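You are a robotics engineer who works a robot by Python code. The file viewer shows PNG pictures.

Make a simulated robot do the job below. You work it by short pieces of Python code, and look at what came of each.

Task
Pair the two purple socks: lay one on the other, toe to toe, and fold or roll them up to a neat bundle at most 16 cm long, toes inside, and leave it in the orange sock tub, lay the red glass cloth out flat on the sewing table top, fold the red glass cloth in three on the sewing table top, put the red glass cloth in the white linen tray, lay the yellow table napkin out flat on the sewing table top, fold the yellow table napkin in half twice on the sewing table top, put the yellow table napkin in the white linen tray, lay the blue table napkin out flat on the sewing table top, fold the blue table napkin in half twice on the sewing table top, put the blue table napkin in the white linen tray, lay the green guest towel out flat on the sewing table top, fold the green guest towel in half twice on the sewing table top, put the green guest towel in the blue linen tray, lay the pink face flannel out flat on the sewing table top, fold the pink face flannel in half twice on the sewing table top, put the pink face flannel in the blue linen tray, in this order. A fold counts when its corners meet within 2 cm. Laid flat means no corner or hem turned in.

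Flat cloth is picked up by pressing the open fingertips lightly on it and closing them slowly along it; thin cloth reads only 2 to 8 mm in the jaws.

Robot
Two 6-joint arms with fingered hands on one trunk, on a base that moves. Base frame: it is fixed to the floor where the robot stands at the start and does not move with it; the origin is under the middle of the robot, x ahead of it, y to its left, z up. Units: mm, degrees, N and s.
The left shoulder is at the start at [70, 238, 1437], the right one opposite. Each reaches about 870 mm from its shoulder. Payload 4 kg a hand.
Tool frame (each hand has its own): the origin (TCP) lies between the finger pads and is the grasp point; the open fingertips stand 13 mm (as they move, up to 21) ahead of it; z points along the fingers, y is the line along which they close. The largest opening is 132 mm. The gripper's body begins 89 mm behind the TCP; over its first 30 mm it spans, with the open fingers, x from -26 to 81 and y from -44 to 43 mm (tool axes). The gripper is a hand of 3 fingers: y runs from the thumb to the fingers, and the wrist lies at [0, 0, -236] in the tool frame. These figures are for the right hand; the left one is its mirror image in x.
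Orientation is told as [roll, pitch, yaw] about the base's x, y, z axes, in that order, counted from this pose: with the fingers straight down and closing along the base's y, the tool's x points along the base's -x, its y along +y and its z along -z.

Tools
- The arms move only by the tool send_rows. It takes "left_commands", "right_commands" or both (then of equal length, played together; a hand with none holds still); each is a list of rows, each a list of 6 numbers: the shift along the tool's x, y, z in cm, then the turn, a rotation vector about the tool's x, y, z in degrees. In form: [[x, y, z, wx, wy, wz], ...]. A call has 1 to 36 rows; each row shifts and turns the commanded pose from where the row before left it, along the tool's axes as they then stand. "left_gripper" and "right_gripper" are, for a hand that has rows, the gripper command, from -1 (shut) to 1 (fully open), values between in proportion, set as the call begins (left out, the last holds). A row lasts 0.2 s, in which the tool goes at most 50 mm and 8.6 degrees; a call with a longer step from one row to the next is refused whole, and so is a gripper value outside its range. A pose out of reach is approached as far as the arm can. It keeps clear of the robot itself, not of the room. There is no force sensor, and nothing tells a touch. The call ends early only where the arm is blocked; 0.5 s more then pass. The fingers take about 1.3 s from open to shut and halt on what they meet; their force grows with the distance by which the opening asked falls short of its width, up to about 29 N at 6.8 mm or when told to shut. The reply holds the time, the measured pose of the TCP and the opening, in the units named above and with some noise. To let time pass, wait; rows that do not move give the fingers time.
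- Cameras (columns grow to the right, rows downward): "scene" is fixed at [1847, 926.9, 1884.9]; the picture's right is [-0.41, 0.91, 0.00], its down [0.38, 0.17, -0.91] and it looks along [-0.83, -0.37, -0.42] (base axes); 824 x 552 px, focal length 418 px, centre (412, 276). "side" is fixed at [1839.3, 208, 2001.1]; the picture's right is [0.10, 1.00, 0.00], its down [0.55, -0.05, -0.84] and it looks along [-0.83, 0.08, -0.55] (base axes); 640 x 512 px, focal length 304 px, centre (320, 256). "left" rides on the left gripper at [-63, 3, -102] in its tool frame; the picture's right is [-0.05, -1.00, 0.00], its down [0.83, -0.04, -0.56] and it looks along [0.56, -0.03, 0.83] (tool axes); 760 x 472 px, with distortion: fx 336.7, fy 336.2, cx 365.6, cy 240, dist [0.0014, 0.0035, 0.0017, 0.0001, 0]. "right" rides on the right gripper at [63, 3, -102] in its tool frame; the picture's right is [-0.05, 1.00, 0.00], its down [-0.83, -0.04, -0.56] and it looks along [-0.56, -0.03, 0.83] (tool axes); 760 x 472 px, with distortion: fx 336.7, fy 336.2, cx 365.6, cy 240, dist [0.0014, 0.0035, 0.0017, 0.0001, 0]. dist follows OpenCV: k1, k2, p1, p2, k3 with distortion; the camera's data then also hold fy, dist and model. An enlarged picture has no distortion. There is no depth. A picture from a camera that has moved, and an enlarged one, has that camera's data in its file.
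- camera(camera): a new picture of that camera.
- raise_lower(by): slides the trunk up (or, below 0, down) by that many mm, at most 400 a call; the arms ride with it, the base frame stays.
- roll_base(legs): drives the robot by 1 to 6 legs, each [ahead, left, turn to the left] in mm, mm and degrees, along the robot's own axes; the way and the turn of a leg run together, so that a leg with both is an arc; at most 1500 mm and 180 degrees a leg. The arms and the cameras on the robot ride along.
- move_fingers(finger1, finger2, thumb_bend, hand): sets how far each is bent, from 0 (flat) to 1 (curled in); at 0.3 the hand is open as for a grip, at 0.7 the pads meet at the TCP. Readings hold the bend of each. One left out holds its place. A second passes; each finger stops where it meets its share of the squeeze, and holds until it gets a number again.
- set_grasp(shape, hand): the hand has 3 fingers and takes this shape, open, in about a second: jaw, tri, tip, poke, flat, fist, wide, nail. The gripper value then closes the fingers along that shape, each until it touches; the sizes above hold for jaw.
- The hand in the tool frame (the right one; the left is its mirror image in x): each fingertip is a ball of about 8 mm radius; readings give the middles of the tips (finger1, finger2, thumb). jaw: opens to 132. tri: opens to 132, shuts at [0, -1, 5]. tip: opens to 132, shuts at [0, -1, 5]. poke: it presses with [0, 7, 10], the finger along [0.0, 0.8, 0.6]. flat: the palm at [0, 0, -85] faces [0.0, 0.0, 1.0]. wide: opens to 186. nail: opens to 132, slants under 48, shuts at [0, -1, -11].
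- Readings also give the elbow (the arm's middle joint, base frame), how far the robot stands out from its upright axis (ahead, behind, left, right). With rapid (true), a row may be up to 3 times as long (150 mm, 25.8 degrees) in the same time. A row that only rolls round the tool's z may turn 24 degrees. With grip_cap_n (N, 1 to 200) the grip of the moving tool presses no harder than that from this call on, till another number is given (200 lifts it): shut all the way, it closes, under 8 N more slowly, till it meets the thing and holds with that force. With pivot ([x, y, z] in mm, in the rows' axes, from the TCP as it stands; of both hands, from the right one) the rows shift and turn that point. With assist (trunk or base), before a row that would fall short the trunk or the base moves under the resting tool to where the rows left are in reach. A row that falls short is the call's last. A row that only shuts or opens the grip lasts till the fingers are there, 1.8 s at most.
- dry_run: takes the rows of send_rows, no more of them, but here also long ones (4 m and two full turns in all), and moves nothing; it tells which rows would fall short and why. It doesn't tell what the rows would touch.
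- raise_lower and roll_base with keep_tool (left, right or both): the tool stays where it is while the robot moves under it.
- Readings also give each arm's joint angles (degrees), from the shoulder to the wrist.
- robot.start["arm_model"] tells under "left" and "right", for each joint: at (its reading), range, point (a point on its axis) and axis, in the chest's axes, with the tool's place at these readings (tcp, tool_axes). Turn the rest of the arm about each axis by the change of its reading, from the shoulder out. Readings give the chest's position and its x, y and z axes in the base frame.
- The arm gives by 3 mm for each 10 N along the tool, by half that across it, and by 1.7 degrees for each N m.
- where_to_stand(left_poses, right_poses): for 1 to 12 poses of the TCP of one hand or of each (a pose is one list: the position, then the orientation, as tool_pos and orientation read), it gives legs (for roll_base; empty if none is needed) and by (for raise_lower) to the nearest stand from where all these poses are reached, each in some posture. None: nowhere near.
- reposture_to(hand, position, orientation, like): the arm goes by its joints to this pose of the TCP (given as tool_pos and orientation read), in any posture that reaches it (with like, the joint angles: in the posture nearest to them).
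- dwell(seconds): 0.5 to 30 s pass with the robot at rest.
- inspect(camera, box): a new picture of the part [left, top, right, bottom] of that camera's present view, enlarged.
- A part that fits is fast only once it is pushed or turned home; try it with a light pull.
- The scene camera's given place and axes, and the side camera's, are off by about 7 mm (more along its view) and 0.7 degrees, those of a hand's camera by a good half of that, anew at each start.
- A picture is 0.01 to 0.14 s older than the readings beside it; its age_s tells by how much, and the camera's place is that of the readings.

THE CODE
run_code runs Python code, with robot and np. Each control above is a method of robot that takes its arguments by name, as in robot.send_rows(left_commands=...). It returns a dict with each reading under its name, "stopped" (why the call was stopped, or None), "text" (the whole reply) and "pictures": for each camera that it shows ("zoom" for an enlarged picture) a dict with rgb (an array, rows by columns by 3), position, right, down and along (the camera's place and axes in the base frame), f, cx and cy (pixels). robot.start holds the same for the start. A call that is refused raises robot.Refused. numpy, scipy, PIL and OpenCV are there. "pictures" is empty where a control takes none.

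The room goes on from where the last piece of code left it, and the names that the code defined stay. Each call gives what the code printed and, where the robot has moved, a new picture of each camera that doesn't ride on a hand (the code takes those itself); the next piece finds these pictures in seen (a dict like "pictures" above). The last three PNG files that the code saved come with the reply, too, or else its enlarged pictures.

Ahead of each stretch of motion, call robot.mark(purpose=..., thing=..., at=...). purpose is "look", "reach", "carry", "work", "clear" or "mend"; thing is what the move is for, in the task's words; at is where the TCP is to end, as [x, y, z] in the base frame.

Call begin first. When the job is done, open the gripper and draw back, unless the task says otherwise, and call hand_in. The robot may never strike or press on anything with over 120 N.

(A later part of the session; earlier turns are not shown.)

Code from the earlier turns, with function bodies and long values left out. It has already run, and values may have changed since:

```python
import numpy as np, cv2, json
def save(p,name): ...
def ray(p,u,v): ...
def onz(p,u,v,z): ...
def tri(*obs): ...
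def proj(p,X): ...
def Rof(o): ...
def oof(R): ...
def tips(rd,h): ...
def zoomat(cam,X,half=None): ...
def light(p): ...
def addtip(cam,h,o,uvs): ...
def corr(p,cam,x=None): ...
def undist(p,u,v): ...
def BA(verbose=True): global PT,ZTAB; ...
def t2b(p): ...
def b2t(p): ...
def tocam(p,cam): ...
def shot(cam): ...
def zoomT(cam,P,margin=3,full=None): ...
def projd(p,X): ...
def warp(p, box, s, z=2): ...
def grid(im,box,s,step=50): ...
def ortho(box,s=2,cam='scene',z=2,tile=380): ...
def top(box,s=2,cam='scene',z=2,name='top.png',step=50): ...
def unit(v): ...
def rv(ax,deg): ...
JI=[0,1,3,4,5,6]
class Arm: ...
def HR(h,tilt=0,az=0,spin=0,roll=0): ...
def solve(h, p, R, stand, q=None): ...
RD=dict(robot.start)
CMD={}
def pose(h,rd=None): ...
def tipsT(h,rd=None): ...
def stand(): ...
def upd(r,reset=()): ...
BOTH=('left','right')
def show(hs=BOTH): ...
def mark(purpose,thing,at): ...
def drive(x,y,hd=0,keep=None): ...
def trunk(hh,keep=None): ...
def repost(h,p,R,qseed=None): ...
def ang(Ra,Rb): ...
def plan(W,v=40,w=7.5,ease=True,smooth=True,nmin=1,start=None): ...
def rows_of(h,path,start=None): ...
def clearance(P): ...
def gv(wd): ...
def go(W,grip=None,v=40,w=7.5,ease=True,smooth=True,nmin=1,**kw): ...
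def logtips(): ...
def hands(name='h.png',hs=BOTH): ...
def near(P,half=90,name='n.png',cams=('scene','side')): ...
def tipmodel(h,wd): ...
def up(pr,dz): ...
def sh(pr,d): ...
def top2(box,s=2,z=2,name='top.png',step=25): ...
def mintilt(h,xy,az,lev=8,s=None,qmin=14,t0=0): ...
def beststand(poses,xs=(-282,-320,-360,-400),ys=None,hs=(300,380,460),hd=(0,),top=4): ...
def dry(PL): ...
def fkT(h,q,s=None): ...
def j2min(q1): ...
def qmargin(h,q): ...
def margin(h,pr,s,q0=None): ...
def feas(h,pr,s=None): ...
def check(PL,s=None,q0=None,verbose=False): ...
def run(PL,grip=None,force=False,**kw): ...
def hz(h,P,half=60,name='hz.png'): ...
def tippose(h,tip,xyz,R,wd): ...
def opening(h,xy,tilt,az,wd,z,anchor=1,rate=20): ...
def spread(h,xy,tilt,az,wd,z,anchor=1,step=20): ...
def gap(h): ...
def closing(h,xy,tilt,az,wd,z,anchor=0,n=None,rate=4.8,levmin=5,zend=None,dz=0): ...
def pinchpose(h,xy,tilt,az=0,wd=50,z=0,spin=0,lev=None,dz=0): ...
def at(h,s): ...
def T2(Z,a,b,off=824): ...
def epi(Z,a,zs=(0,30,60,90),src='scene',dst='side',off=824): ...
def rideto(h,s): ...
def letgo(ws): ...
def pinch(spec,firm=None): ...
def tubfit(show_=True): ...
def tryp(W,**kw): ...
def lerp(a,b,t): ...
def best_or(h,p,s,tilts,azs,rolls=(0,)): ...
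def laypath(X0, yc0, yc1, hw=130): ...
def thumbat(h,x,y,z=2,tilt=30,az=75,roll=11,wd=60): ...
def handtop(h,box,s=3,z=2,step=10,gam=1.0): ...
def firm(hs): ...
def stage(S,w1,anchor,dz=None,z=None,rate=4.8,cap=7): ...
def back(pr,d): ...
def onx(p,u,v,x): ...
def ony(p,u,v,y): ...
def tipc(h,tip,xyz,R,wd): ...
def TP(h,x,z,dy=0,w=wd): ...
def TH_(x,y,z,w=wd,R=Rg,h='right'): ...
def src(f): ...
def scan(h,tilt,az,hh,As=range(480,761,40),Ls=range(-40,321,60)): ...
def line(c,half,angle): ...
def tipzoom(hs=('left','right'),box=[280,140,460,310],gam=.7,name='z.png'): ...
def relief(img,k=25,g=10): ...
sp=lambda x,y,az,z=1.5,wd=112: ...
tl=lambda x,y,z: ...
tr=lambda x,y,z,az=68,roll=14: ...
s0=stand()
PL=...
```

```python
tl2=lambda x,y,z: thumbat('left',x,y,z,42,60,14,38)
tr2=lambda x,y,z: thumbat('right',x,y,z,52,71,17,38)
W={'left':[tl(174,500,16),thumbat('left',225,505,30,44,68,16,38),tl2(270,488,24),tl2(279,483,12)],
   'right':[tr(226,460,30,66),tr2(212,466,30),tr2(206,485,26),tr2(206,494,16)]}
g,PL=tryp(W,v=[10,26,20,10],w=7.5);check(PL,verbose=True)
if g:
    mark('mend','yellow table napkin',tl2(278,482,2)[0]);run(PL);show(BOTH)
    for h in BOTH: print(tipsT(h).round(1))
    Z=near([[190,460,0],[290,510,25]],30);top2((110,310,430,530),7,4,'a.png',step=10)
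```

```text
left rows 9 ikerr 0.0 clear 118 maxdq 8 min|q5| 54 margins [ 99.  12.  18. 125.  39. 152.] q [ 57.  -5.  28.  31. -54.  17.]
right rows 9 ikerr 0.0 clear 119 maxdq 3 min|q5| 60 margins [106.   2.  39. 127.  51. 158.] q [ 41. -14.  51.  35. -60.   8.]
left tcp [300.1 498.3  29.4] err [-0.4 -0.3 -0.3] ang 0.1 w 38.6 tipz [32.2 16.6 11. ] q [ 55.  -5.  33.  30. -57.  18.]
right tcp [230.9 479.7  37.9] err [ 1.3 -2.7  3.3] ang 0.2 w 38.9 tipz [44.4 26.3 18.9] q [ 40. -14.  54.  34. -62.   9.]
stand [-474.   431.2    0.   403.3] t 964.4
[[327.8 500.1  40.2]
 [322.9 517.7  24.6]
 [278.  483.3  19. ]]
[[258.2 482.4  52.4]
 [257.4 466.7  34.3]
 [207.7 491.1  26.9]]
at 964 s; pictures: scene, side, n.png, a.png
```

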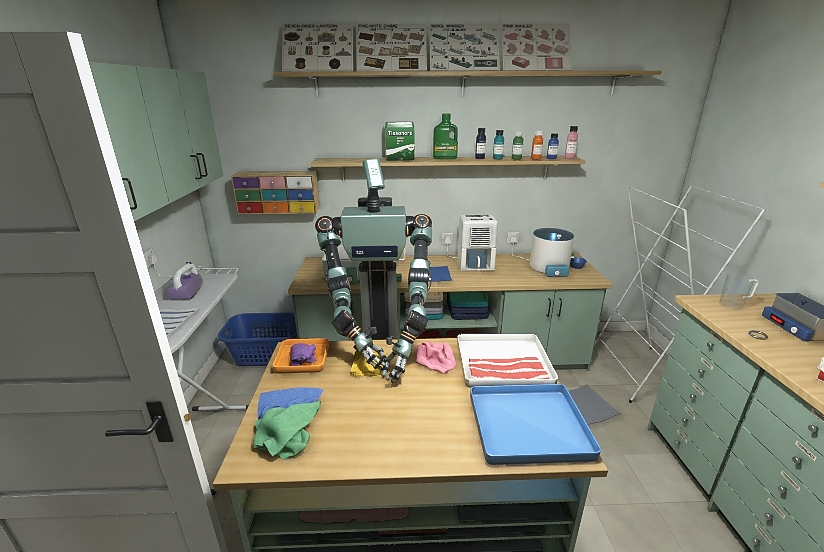

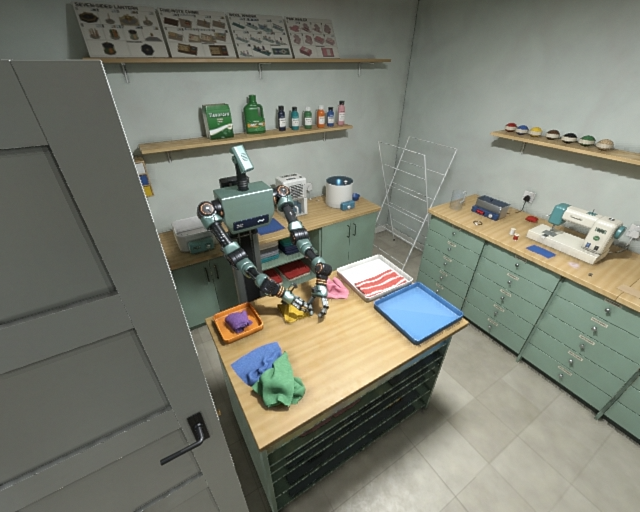

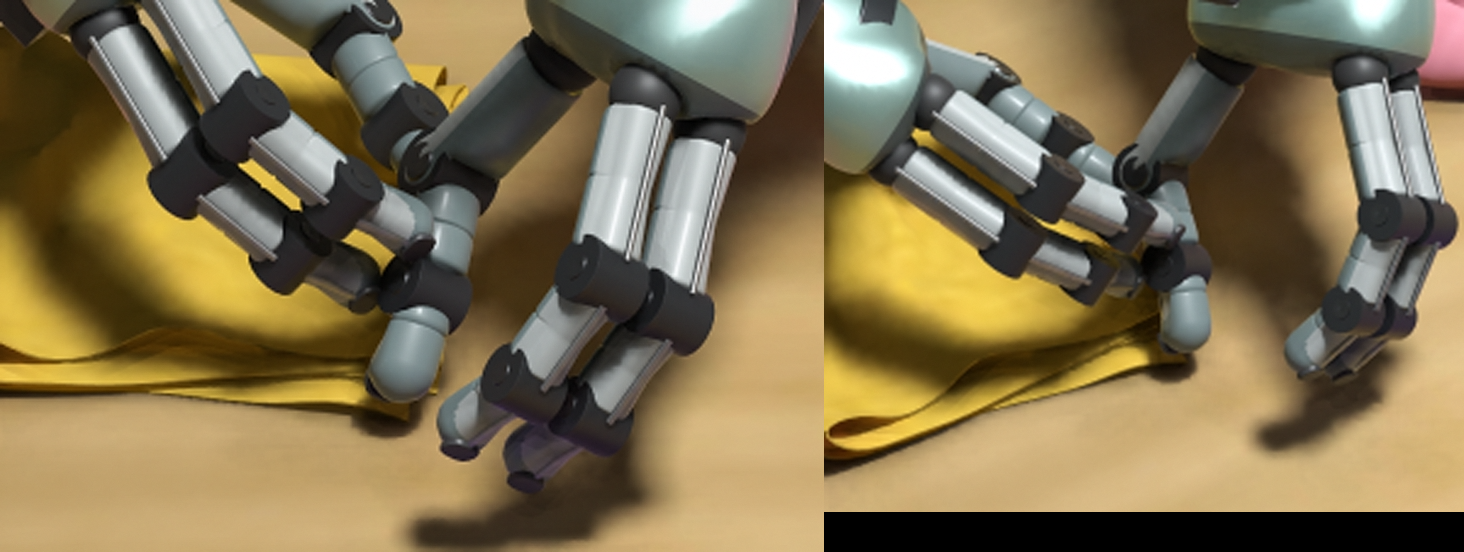

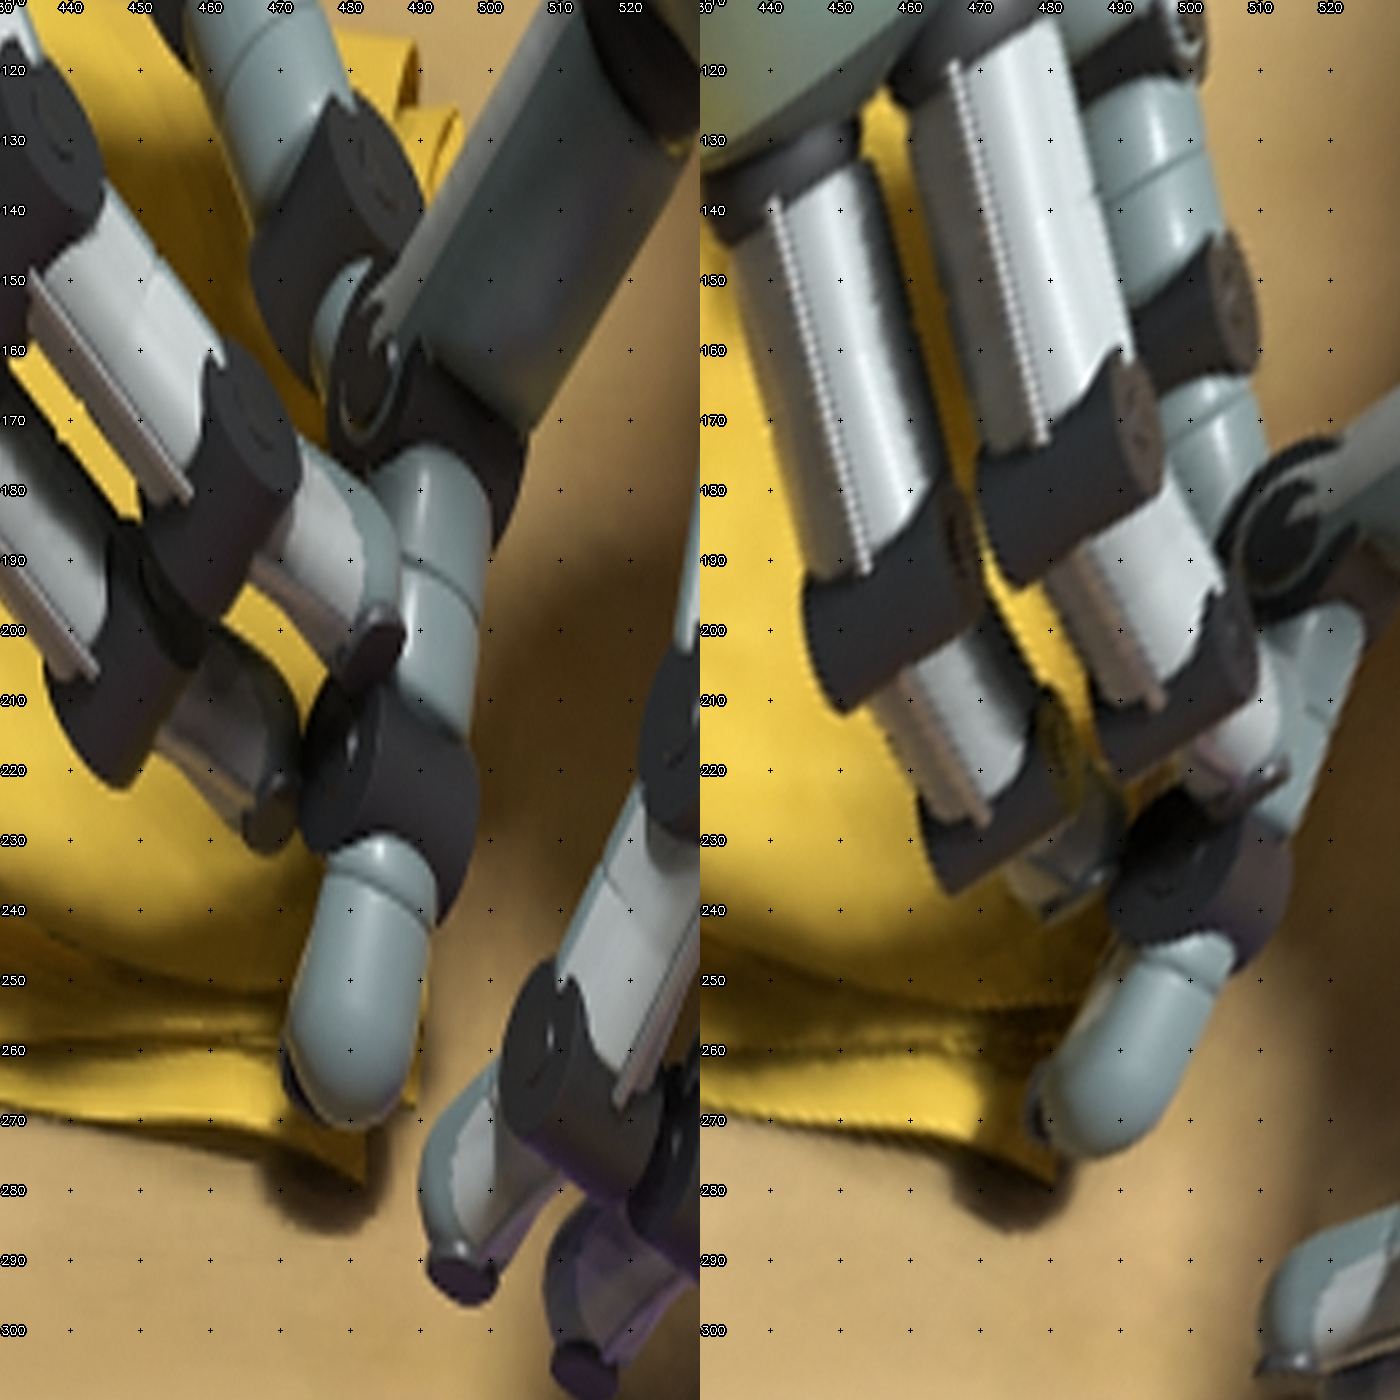

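```python
S={'left':dict(xy=(242,494.3),tilt=3,az=90,wd=55,z=0.5,dz=0)}
for st in ((-430,375),(-420,365),(-440,360),(-410,350)):
    print(st,round(float(margin('left',at('left',S['left']),(*st,0,402.5))),1))
bx,by=-425,360
s0=stand();off=np.array([s0[0]-bx,s0[1]-by,0])
hov=at('left',dict(S['left'],z=40))
CMD['right']=pose('right')
W={'left':[(CMD['left'][0]+[3,8,14],CMD['left'][1]),(np.array([265,540,62.]),HR('left',22,75,0,6)),(hov[0]+off,hov[1])],
   'right':[(CMD['right'][0]+[-4,-18,14],CMD['right'][1]),(np.array([185,420,95.]),HR('right',52,70,0,10)),(np.array([130,340,135.]),HR('right',52,66,0,10))]}
g,PL=tryp(W,v=[14,35,40],w=7.5);check(PL,verbose=True)
if g:
    mark('mend','yellow table napkin',hov[0]);run(PL,grip={'left':55});drive(bx,by);show(BOTH)
    print(tipsT('left').round(1));top2((110,310,430,530),7,4,'a.png',step=10)
```

```text
(-430, 375) 12.6
(-420, 365) 18.2
(-440, 360) 6.8
(-410, 350) 17.4
left rows 10 ikerr 2.8 clear 150 maxdq 11 min|q5| 56 margins [ 98.  11.   2. 134.  16. 154.] q [ 57.  -9.  43.  -2. -99.   7.]
every row is in reach
left fingertips at the last pose, as now bent (base frame): [[596.0, 324.0, 898.0], [585.0, 345.0, 897.0], [541.0, 310.0, 897.0]]
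right fingertips at the last pose, as now bent (base frame): [[635.0, 108.0, 994.0], [637.0, 94.0, 975.0], [
left rows 10 ikerr 2.8 clear 150 maxdq 11 min|q5| 56 margins [ 98.  11.   2. 134.  16. 154.] q [ 57.  -9.  43.  -2. -99.   7.]
right rows 10 ikerr 0.0 clear 126 maxdq 7 min|q5| 62 margins [ 91.   3.  44. 119.  26. 139.] q [ 25.   2. 100.  45. -89.  33.]
at 964 s; pictures: scene, side
```

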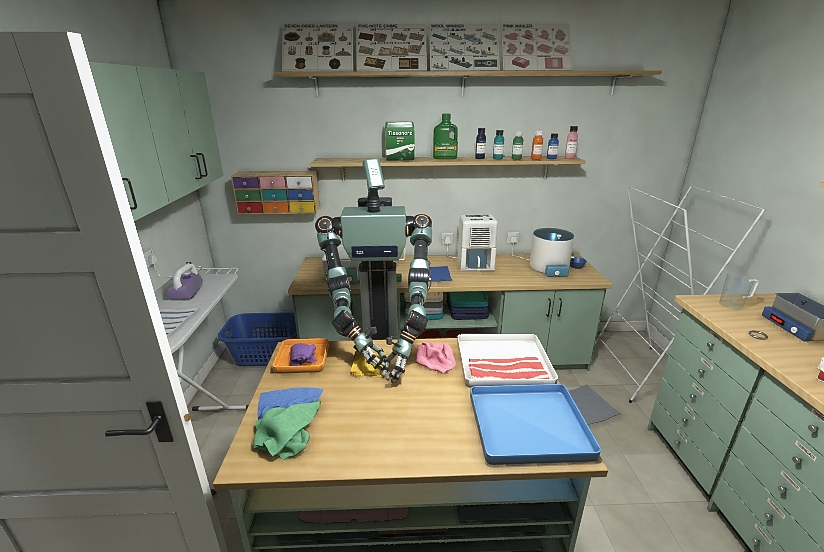

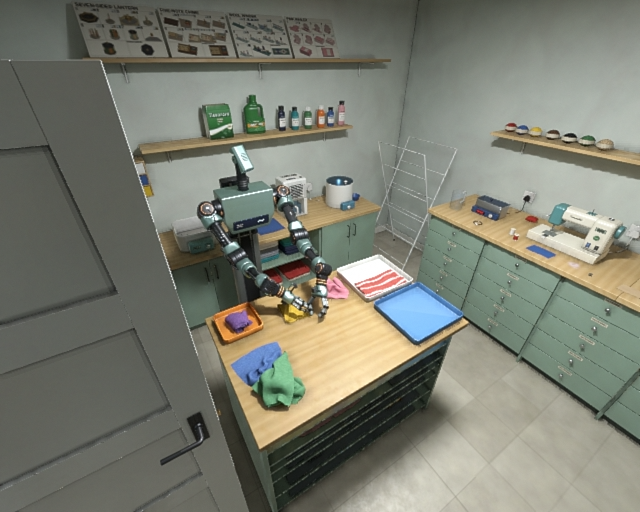

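```python
W['left']=[(CMD['left'][0]+[-3,10,14],CMD['left'][1]),(np.array([238,545,62.]),HR('left',24,72,0,6)),(hov[0]+off,hov[1])]
g,PL=tryp(W,v=[14,35,40],w=7.5);check(PL,verbose=True)
if g:
    mark('mend','yellow table napkin',hov[0]);run(PL,grip={'left':55});drive(bx,by);show(BOTH)
    print(tipsT('left').round(1));top2((110,310,430,530),7,4,'a.png',step=10)
```

```text
left rows 10 ikerr 0.0 clear 150 maxdq 10 min|q5| 57 margins [113.  11.  23. 134.  16. 151.] q [ 57.  -9.  43.  -2. -99.   7.]
right rows 10 ikerr 0.0 clear 126 maxdq 7 min|q5| 62 margins [ 91.   3.  44. 119.  26. 139.] q [ 25.   2. 100.  45. -89.  33.]
left tcp [246.7 499.6  54.7] err [0. 0. 0.] ang 0.0 w 55.6 tipz [43.3 42.3 41.6] q [  57.   -9.   45.   -2. -100.    7.]
right tcp [184.3 275.5 133.8] err [0. 0. 0.] ang 0.0 w 38.7 tipz [136.3 118.7 118. ] q [ 24.   2. 100.  45. -90.  33.]
stand [-421.4  364.3   -0.2  402.9] t 968.7
[[281.6 488.   51.3]
 [282.3 511.6  50.3]
 [210.4 499.   49.6]]
at 969 s; pictures: scene, side, a.png
```

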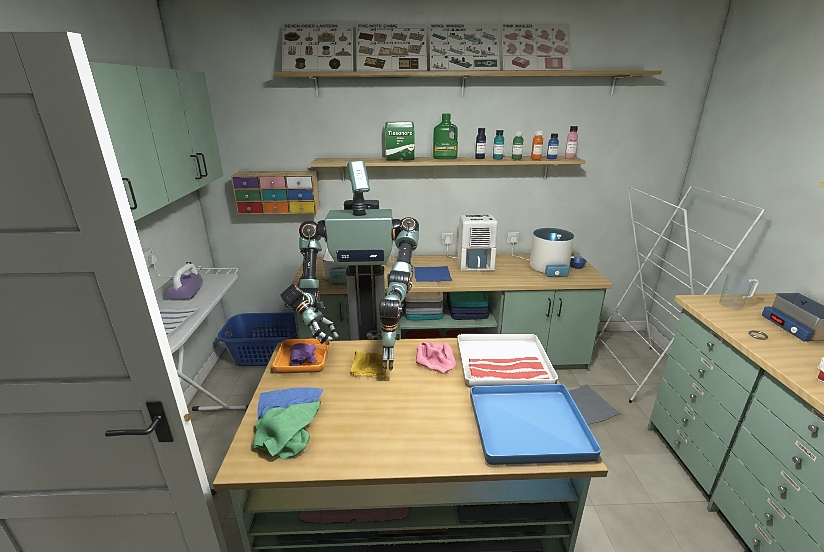

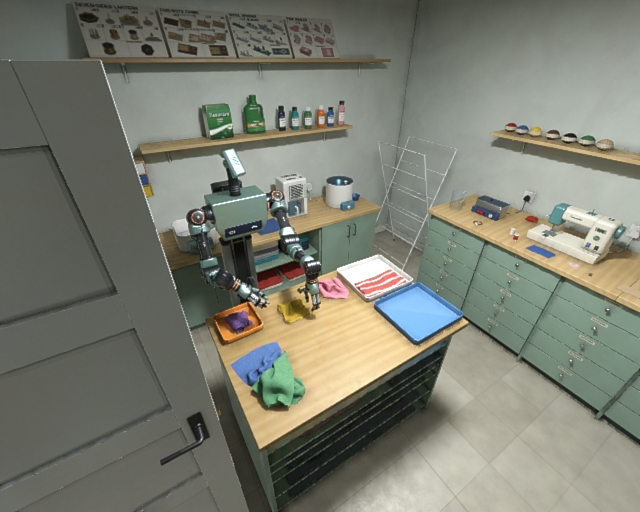

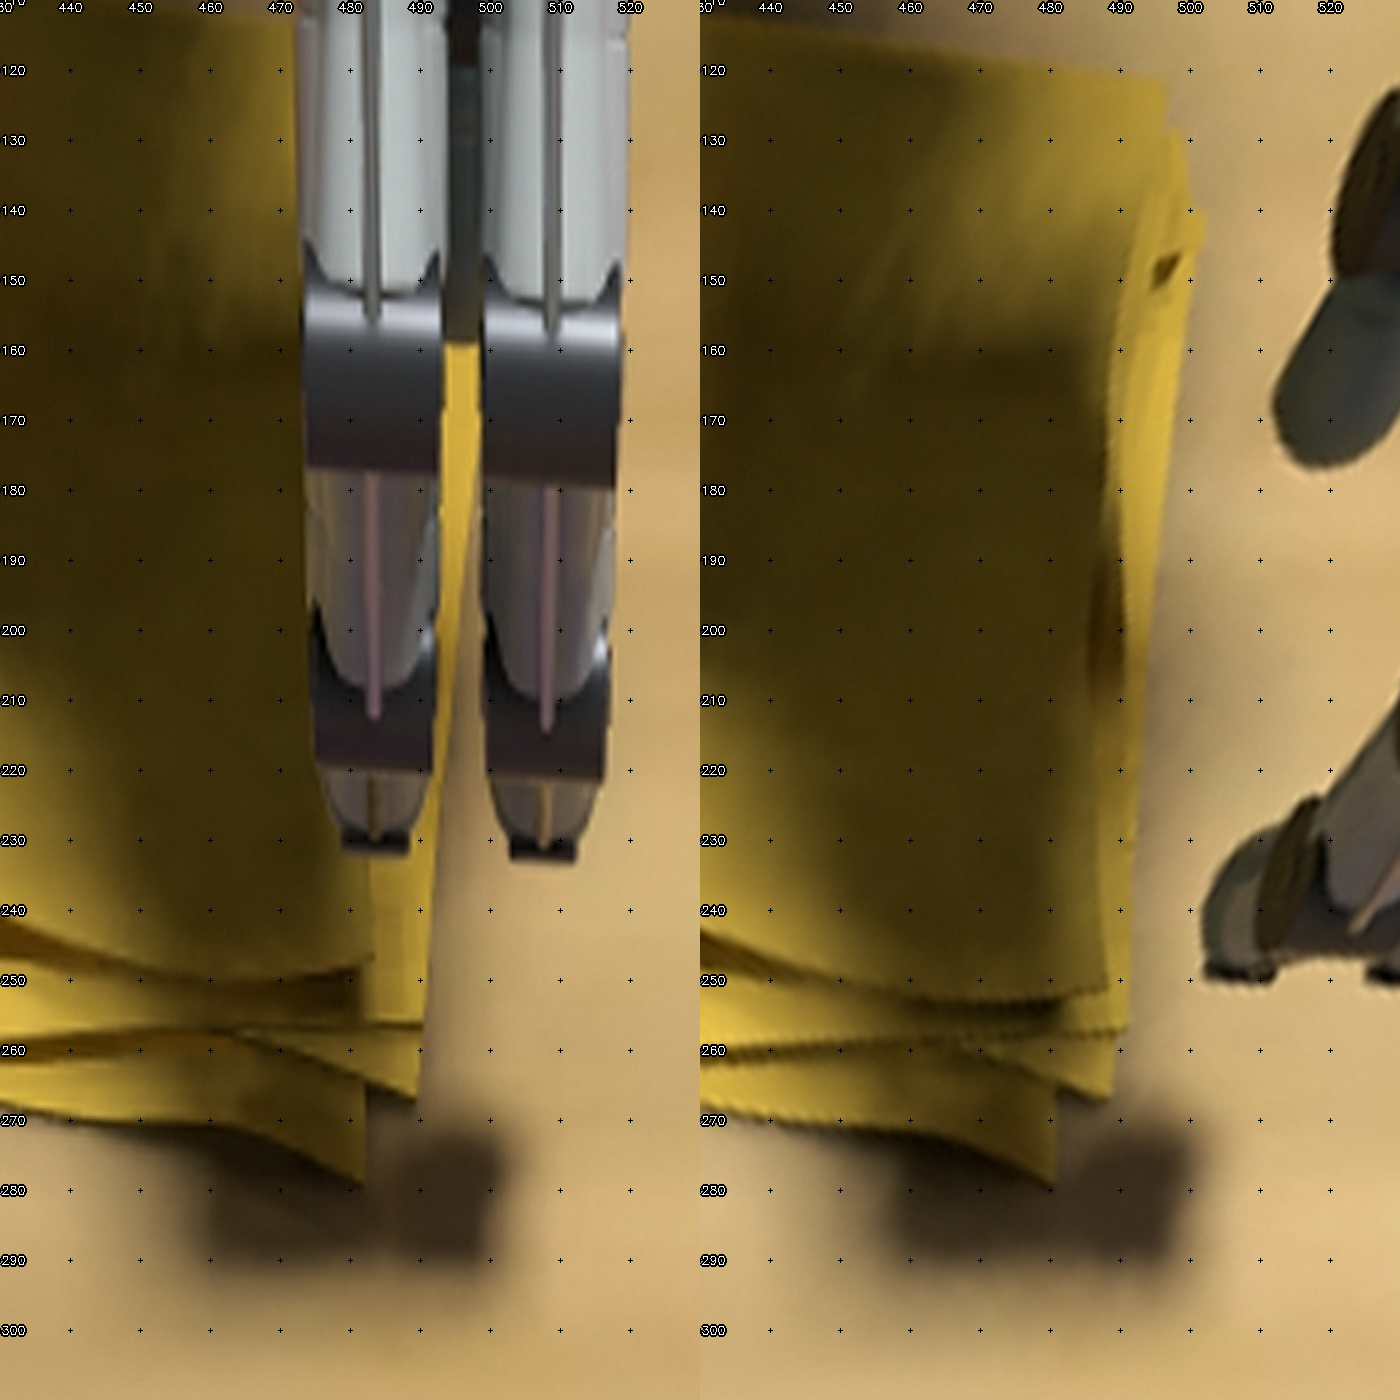

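```python
S={'left':dict(xy=(240.7,493),tilt=2,az=90,wd=55,z=0,dz=-1)}
g,PL=tryp({'left':[at('left',dict(S['left'],z=12)),at('left',S['left'])]},v=[18,6])
run(PL);show(['left']);print(tipsT('left').round(1))
stage(S,44,-1,rate=4,cap=12);show(['left']);print(tipsT('left').round(1))
top2((110,310,430,530),7,4,'a.png',step=10);hands('h.png',['left'])
```

```text
left tcp [242.4 491.6  15.6] err [ 1.2 -1.6  3.3] ang 0.3 w 55.5 tipz [3.4 2.8 3.1] q [ 57. -10.  38.  -3. -94.   8.]
stand [-422.5  363.7   -0.2  403.3] t 970.2
[[277.2 480.   11.4]
 [278.  503.6  10.8]
 [206.  491.2  11.1]]
left tcp [247.8 491.9  15. ] err [ 1.1 -1.3  2.7] ang 0.2 w 32.0 tipz [4.3 3.1 6.1] q [ 58. -10.  34.  -3. -93.   8.]
stand [-422.   363.8   -0.2  403.1] t 971.4
[[268.5 479.3  12.3]
 [267.6 504.   11.1]
 [228.4 492.3  14.1]]
at 971 s; pictures: scene, side, a.png, h.png
```

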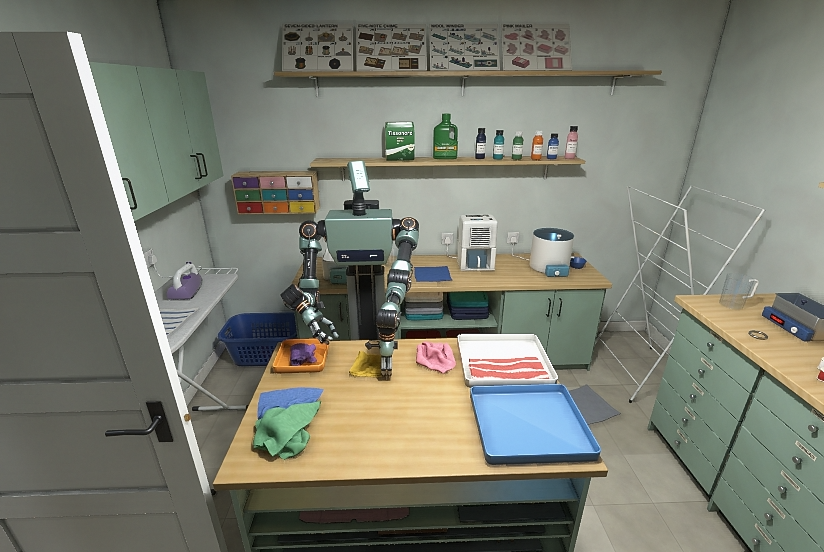

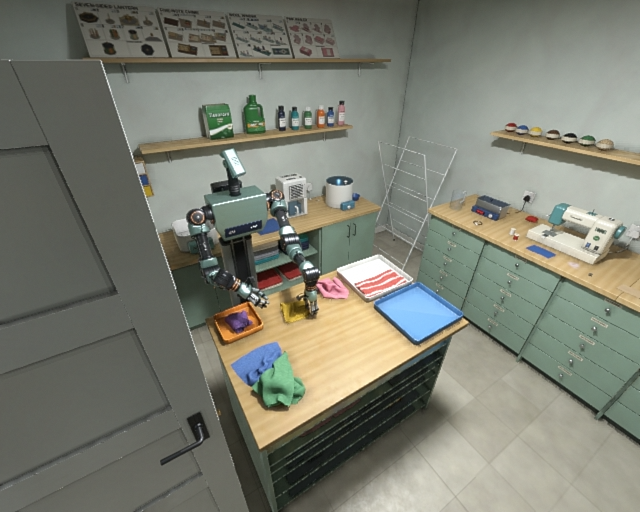

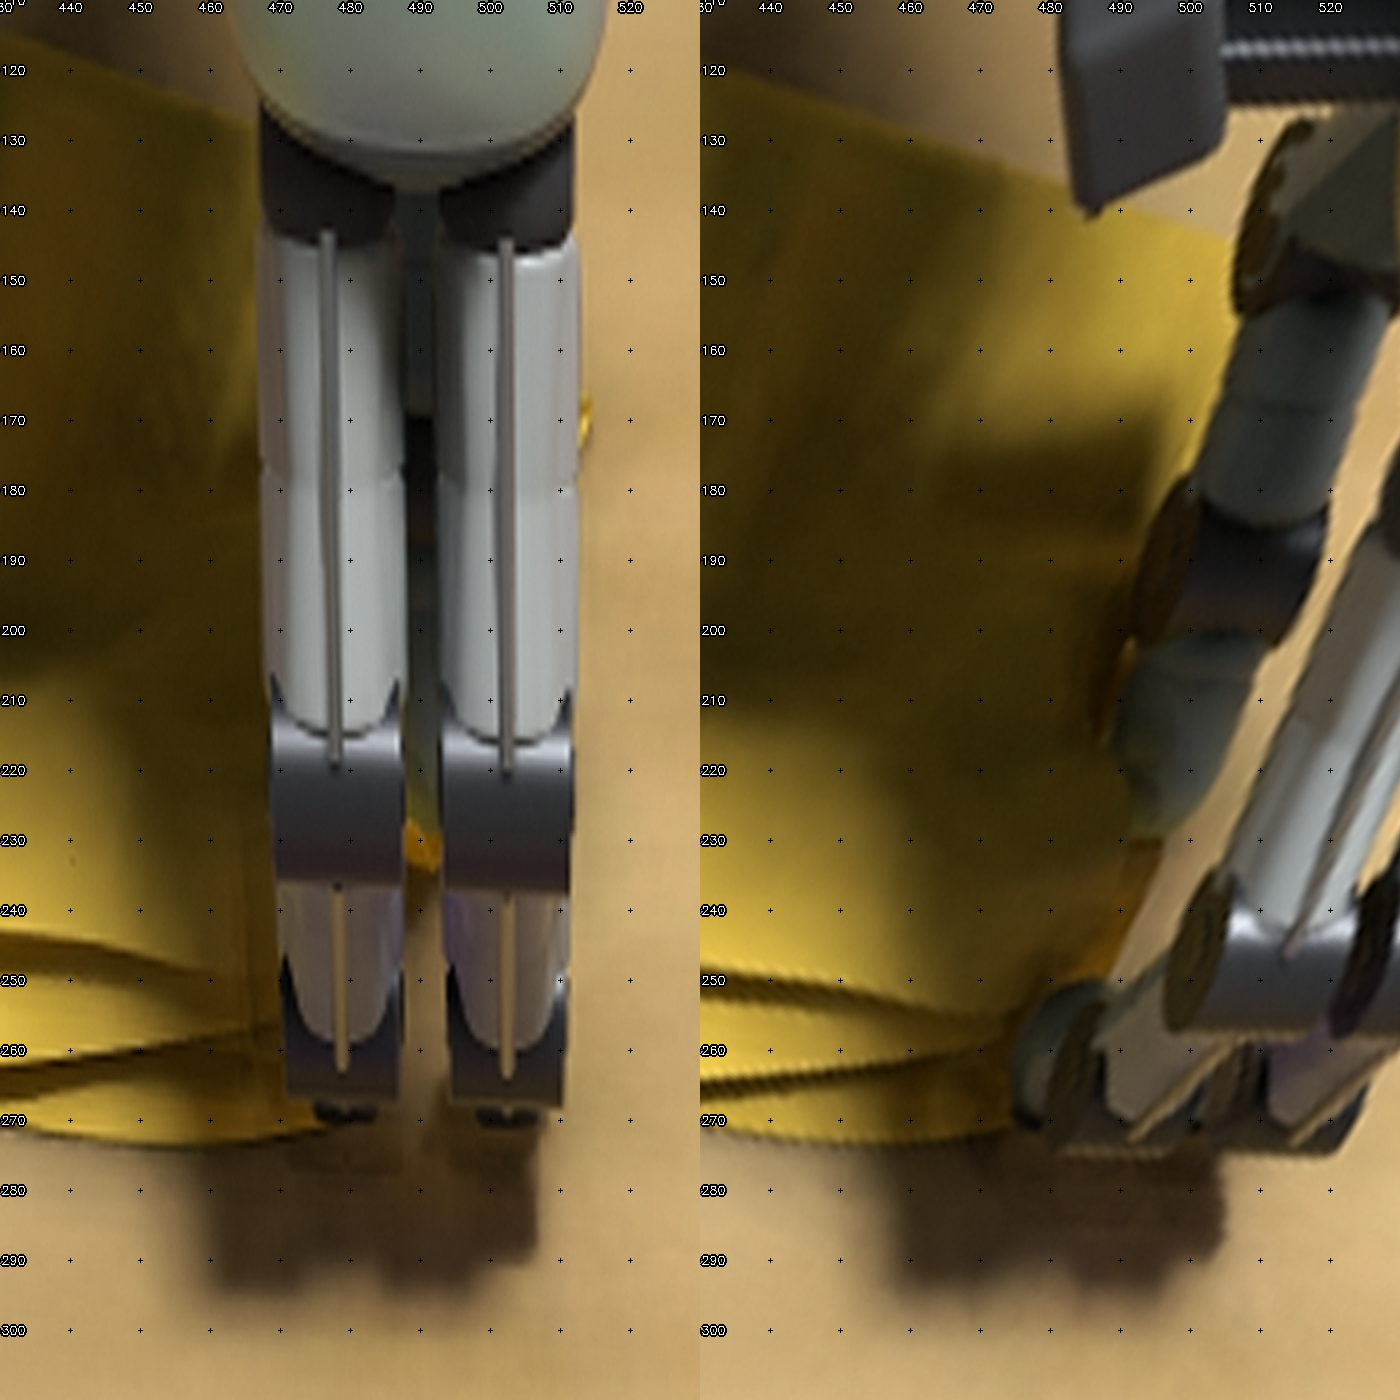

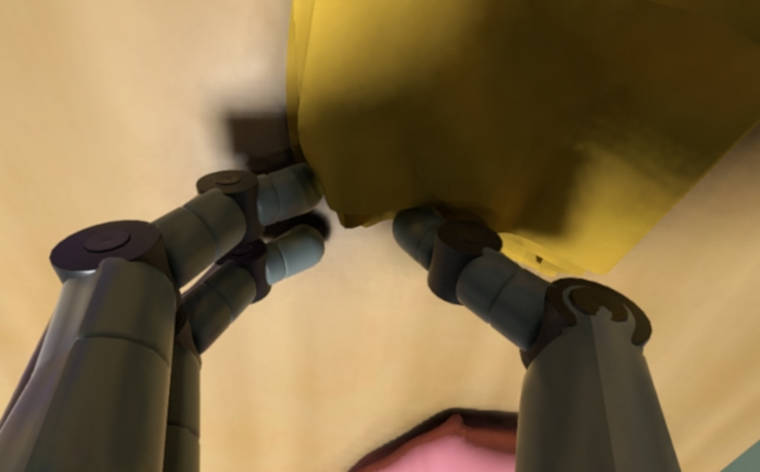

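```python
p,R=CMD['left']
PL={'left':[(p+[0,0,4],R),(p+[0,0,12],R),(p+[0,4,28],R),(p+[-5,18,50],R),(p+[-10,34,62],R)]}
mark('clear','yellow table napkin',p+[-10,34,62]);run(PL,grip={'left':50},grip_cap_n=200);upd(robot.dwell(seconds=0.6),BOTH);show(['left'])
top2((60,330,310,560),3.4,4,'a.png',step=20);hands('h.png',['left']);Z=near([[235,470,0],[280,505,25]],22)
```

```text
left tcp [236.5 526.1  74.3] err [0. 0. 0.] ang 0.0 w 50.0 tipz [61.3 61.1 62. ] q [  55.   -7.   52.   -2. -107.    5.]
stand [-421.2  363.2   -0.2  402.5] t 973.4
at 973 s; pictures: scene, side, a.png, h.png, n.png
```

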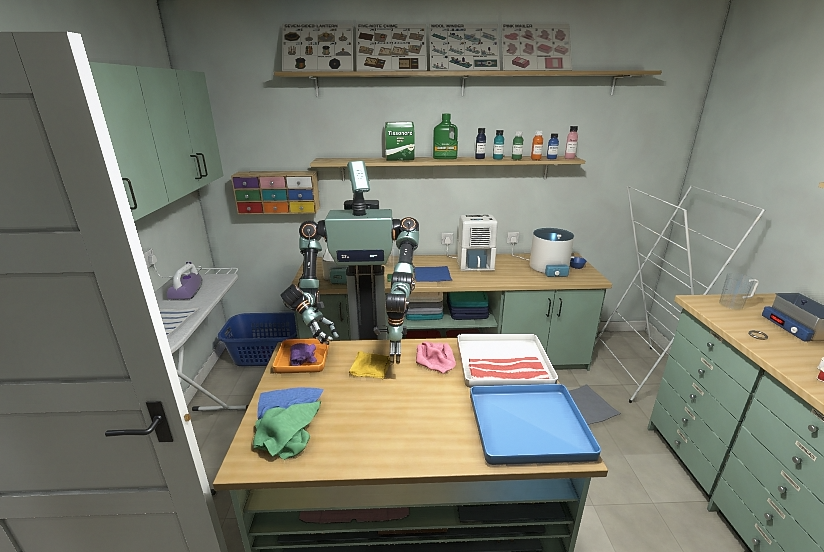

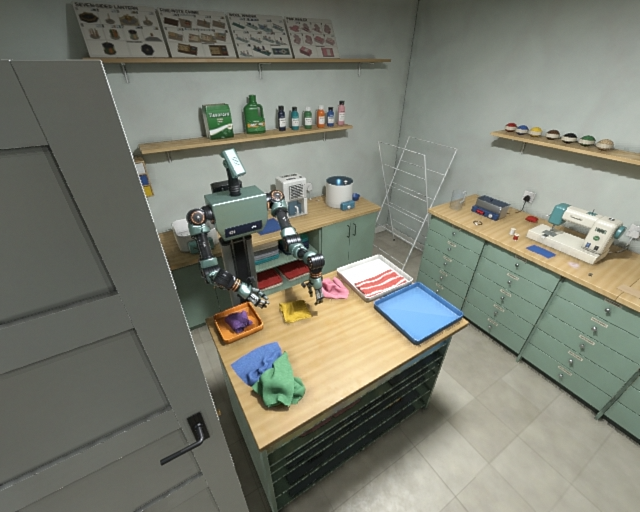

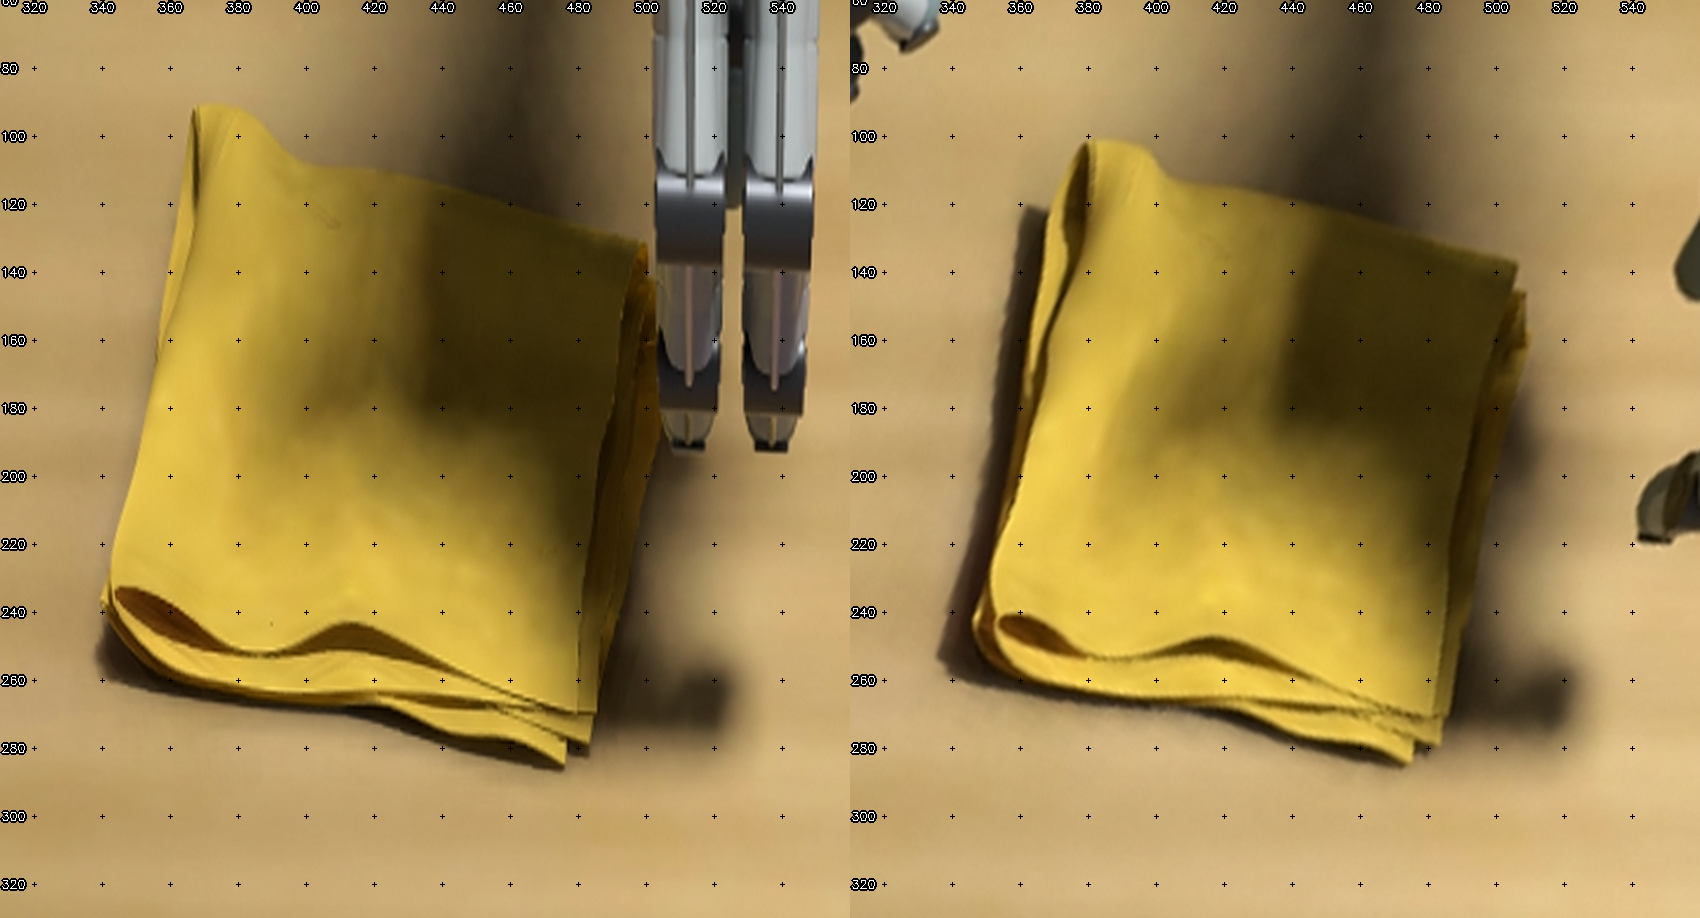

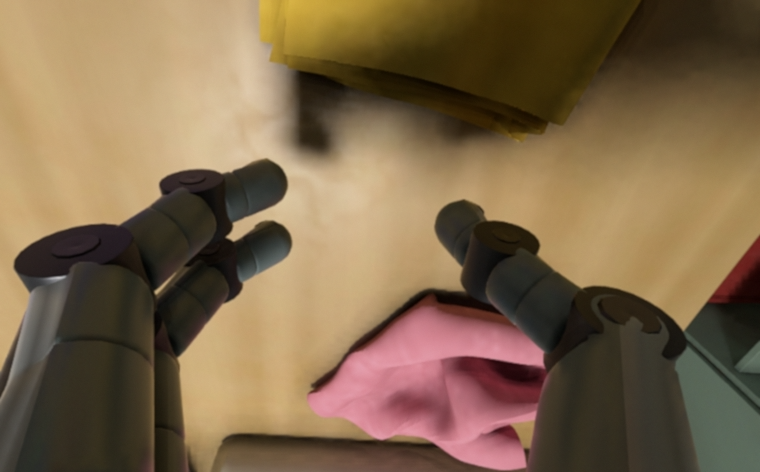

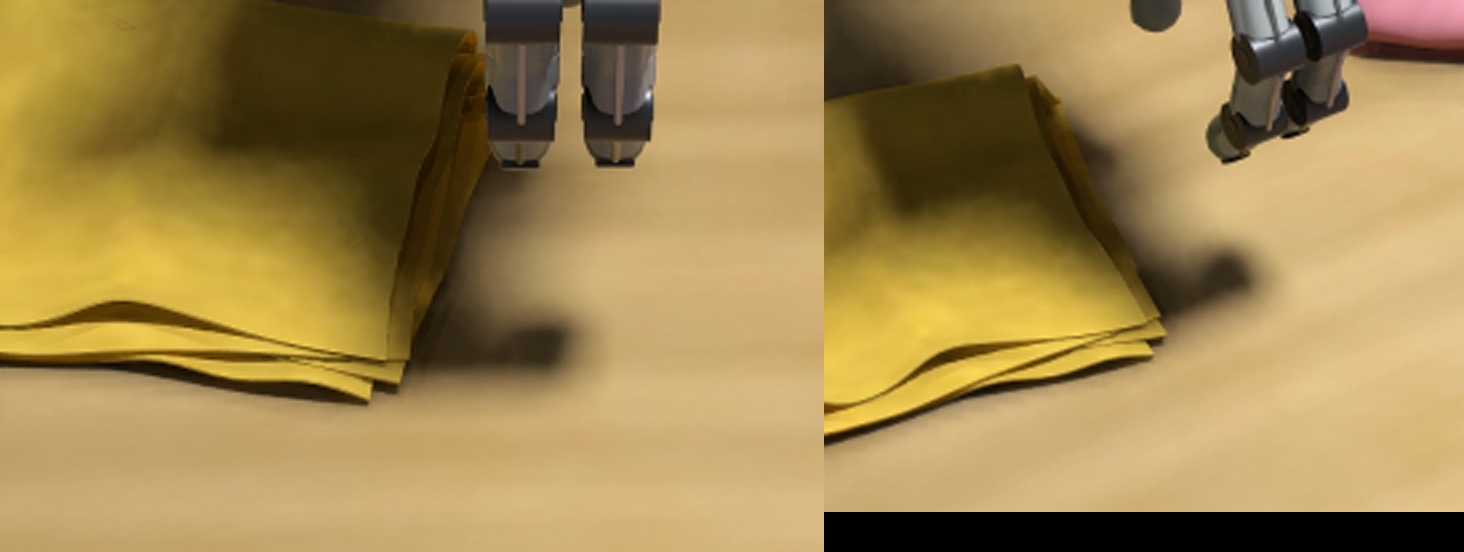

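```python
C=[T2(Z,a,b) for a,b in [((368,402),(1153,355)),((399,383),(1165,336)),((409,359),(1158,317)),((386,359),(1145,320))]]
for c in C: print(c[0].round(1),c[1])
P=np.array([c[0] for c in C]);print(np.linalg.norm(P[:,None]-P[None],axis=2).round())
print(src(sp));
for h in BOTH: print(CMD[h][0].round())
top2((0,760,760,1160),1.3,4,'a.png',step=50)
```

```text
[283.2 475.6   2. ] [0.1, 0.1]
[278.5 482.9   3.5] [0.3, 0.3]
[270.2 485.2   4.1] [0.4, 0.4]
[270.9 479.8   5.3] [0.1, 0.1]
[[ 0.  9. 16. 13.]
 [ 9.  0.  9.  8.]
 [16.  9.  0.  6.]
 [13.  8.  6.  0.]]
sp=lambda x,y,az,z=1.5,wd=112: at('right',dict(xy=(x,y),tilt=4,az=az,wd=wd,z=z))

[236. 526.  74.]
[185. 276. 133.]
at 973 s; pictures: a.png
```

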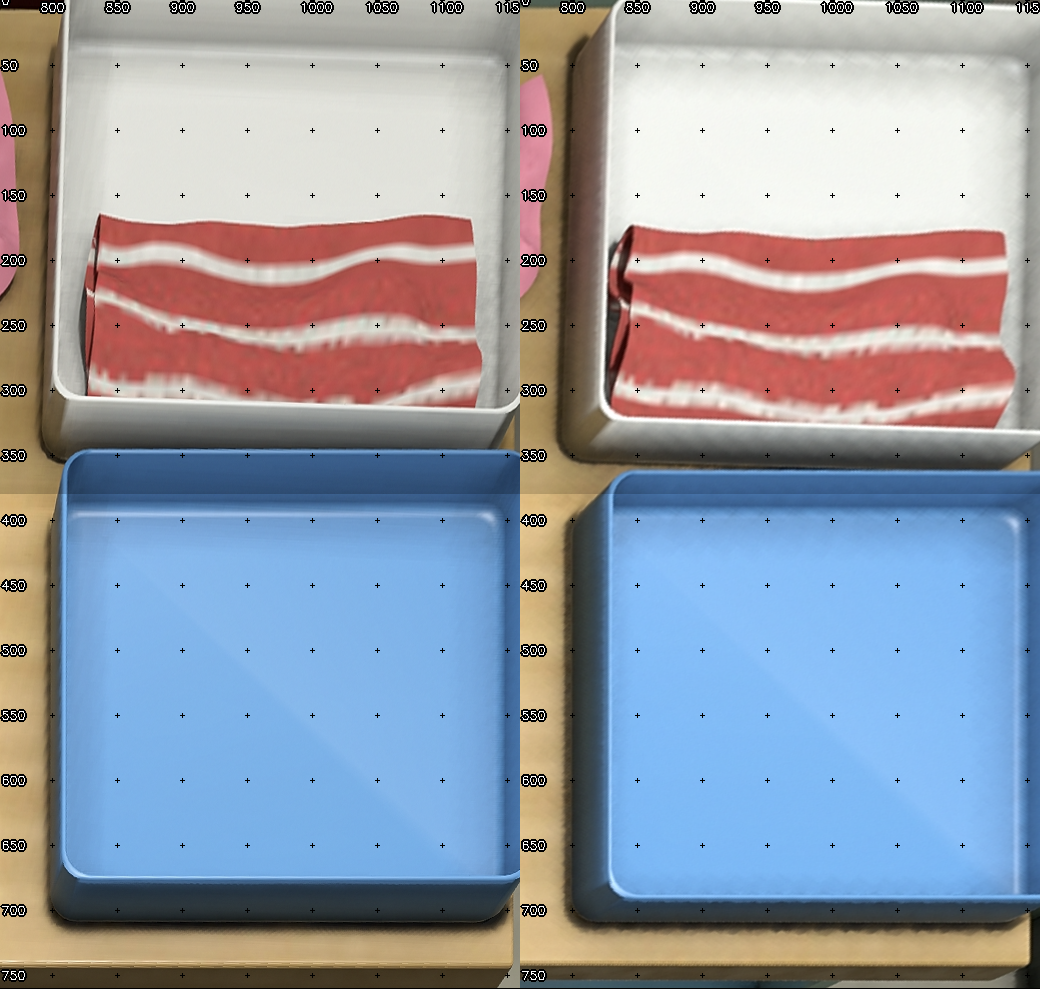

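```python
h='left'
print('grasp: rows lateral, cols ahead')
for (tilt,az,roll) in ((0,90,62),(15,90,62),(0,90,75),(25,90,62)):
    print(tilt,az,roll)
    for lat in (60,120,180,240,300):
        print('  ',lat,[round(float(min(margin(h,(np.array([0,lat,z]),HR(h,tilt,az,0,roll)),(-a,0,0,402.5)) for z in (-25,20))),1) for a in (450,520,580,640,700)])
print('lay')
for (tilt,az,roll) in ((8,0,0),(8,0,20),(25,0,20),(35,0,30)):
    print(tilt,az,roll)
    for lat in (100,180,260,340):
        print('  ',lat,[round(float(min(margin(h,(np.array([0,lat,z]),HR(h,tilt,az,0,roll)),(-a,0,0,402.5)) for z in (30,170))),1) for a in (480,540,600,660,720)])
```

```text
grasp: rows lateral, cols ahead
0 90 62
   60 [-199.4, -171.4, -138.5, -96.3, -46.8]
   120 [-119.0, -88.7, -55.4, -24.3, -16.0]
   180 [-26.8, -15.8, -8.4, -2.8, 1.2]
   240 [8.5, 13.9, 19.7, 20.0, 19.5]
   300 [9.3, 14.7, 20.4, 27.2, 25.1]
15 90 62
   60 [-117.8, -84.0, -47.9, -22.3, -14.0]
   120 [-23.7, -13.6, -6.8, -1.6, 2.5]
   180 [9.4, 14.9, 20.8, 20.3, 20.1]
   240 [10.2, 15.7, 21.5, 28.5, 28.4]
   300 [10.7, 17.7, 23.5, 28.1, 28.3]
0 90 75
   60 [-148.8, -127.0, -104.3, -73.2, -33.4]
   120 [-81.6, -60.0, -35.6, -21.0, -14.1]
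   180 [-17.7, -10.9, -5.6, -1.1, 2.3]
   240 [0.3, 5.1, 7.0, 6.9, 4.6]
   300 [1.7, 4.0, 5.8, 6.0, 4.2]
25 90 62
   60 [-47.8, -22.4, -13.9, -7.5, -1.3]
   120 [7.0, 9.7, 11.6, 12.9, 15.1]
   180 [11.3, 17.1, 23.1, 30.3, 30.9]
   240 [12.9, 18.6, 24.6, 31.8, 33.8]
   300 [3.9, 21.3, 27.3, 33.6, 31.2]
lay
8 0 0
   100 [-204.7, -103.2, -44.9, 2.2, -19.7]
   180 [-159.3, -110.4, -60.1, -4.0, 1.7]
   260 [-178.3, -118.9, -64.0, -6.7, 6.1]
   340 [-105.8, -89.8, -49.6, 0.7, -10.6]
8 0 20
   100 [-384.8, -178.1, -83.2, -9.5, -48.3]
   180 [-149.5, -72.2, -28.3, 2.7, -23.5]
   260 [-90.2, -66.6, -35.3, 1.7, -5.0]
   340 [-130.4, -83.9, -37.2, 2.6, 0.2]
25 0 20
   100 [-533.7, -459.6, -183.5, -87.3, -11.2]
   180 [-597.6, -136.8, -48.9, -9.3, 6.4]
   260 [-22.7, -5.9, 2.7, 11.3, 19.3]
   340 [-51.5, -16.4, 3.6, 11.1, 20.1]
35 0 30
   100 [-542.9, -422.6, -298.2, -169.5, -80.1]
   180 [-391.5, -390.4, -135.8, -54.0, -7.0]
   260 [-154.5, -46.1, -13.6, -0.7, 9.8]
   340 [3.8, 11.1, 17.0, 22.8, 29.1]
at 973 s; pictures: none, as the robot has not moved
```

```python
h='left'
for st in ((-480,260),(-500,260),(-520,260),(-480,230),(-500,230)):
    s_=(*st,0,402.5)
    out=[]
    for tilt in (4,15,25,35):
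        out.append([round(float(margin(h,at(h,dict(xy=(x,420),tilt=tilt,az=az,wd=45,z=1.5)),s_)),0) for x,az in ((208,90),(125,85),(42,79))])
    print(st,out,[round(float(margin(h,(np.array([x,425,z]),HR(h,22,90,0,62)),s_)),0) for x,z in ((-55,-20),(-10,-10),(-15,15))])
```

```text
(-480, 260) [[6.0, 8.0, -4.0], [14.0, 10.0, 3.0], [15.0, 14.0, 9.0], [11.0, 19.0, 18.0]] [13.0, 15.0, 12.0]
(-500, 260) [[-24.0, 11.0, 1.0], [3.0, 13.0, 5.0], [-57.0, 17.0, 10.0], [-5.0, 21.0, 18.0]] [14.0, 17.0, 14.0]
(-520, 260) [[-21.0, 15.0, 3.0], [-33.0, 17.0, 6.0], [-32.0, 19.0, 12.0], [-35.0, 23.0, 19.0]] [16.0, 18.0, 15.0]
(-480, 230) [[9.0, 8.0, -8.0], [14.0, 10.0, 3.0], [13.0, 14.0, 10.0], [9.0, 19.0, 20.0]] [14.0, 15.0, 12.0]
(-500, 230) [[-22.0, 11.0, 0.0], [-7.0, 13.0, 5.0], [-14.0, 16.0, 11.0], [-9.0, 21.0, 20.0]] [15.0, 17.0, 14.0]
at 973 s; pictures: none, as the robot has not moved
```

```python
h='left'
mark('reach','yellow table napkin',[208,418,15]);drive(-480,252);show(BOTH)
sl=lambda x,y,az,z: at(h,dict(xy=(x,y),tilt=24,az=az,wd=45,z=z))
g,PL=tryp({h:[sl(206,418,90,22),sl(208,418,90,2)]},v=[22,8]);check(PL,verbose=True)
if g:
    run(PL,grip={h:45});show([h]);print(tipsT(h).round(1))
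    top2((60,330,310,560),3,4,'a.png',step=20)
```

```text
left tcp [181.4 415.9  74.2] err [0. 0. 0.] ang 0.0 w 50.0 tipz [61.1 61.1 61.9] q [  55.   -7.   52.   -2. -107.    5.]
right tcp [129.7 165.1 133.2] err [0. 0. 0.] ang 0.0 w 38.7 tipz [135.7 118.  117.4] q [ 24.   2. 100.  45. -90.  33.]
stand [-475.9  251.6    0.2  402.4] t 975.3
left rows 7 ikerr 0.0 clear 177 maxdq 9 min|q5| 88 margins [114.  14.  27. 138.  12. 167.] q [ 56.   2.  37.  26. -88.  -3.]
left tcp [207.6 419.7  18.4] err [-0.5 -0.2  1.7] ang 0.2 w 46.2 tipz [13.8  3.5  3.4] q [ 54.   2.  40.  25. -90.  -2.]
stand [-477.2  250.4    0.2  403.5] t 977.2
[[236.7 407.   21.8]
 [239.2 428.7  11.5]
 [177.  417.5  11.4]]
at 977 s; pictures: scene, side, a.png
```

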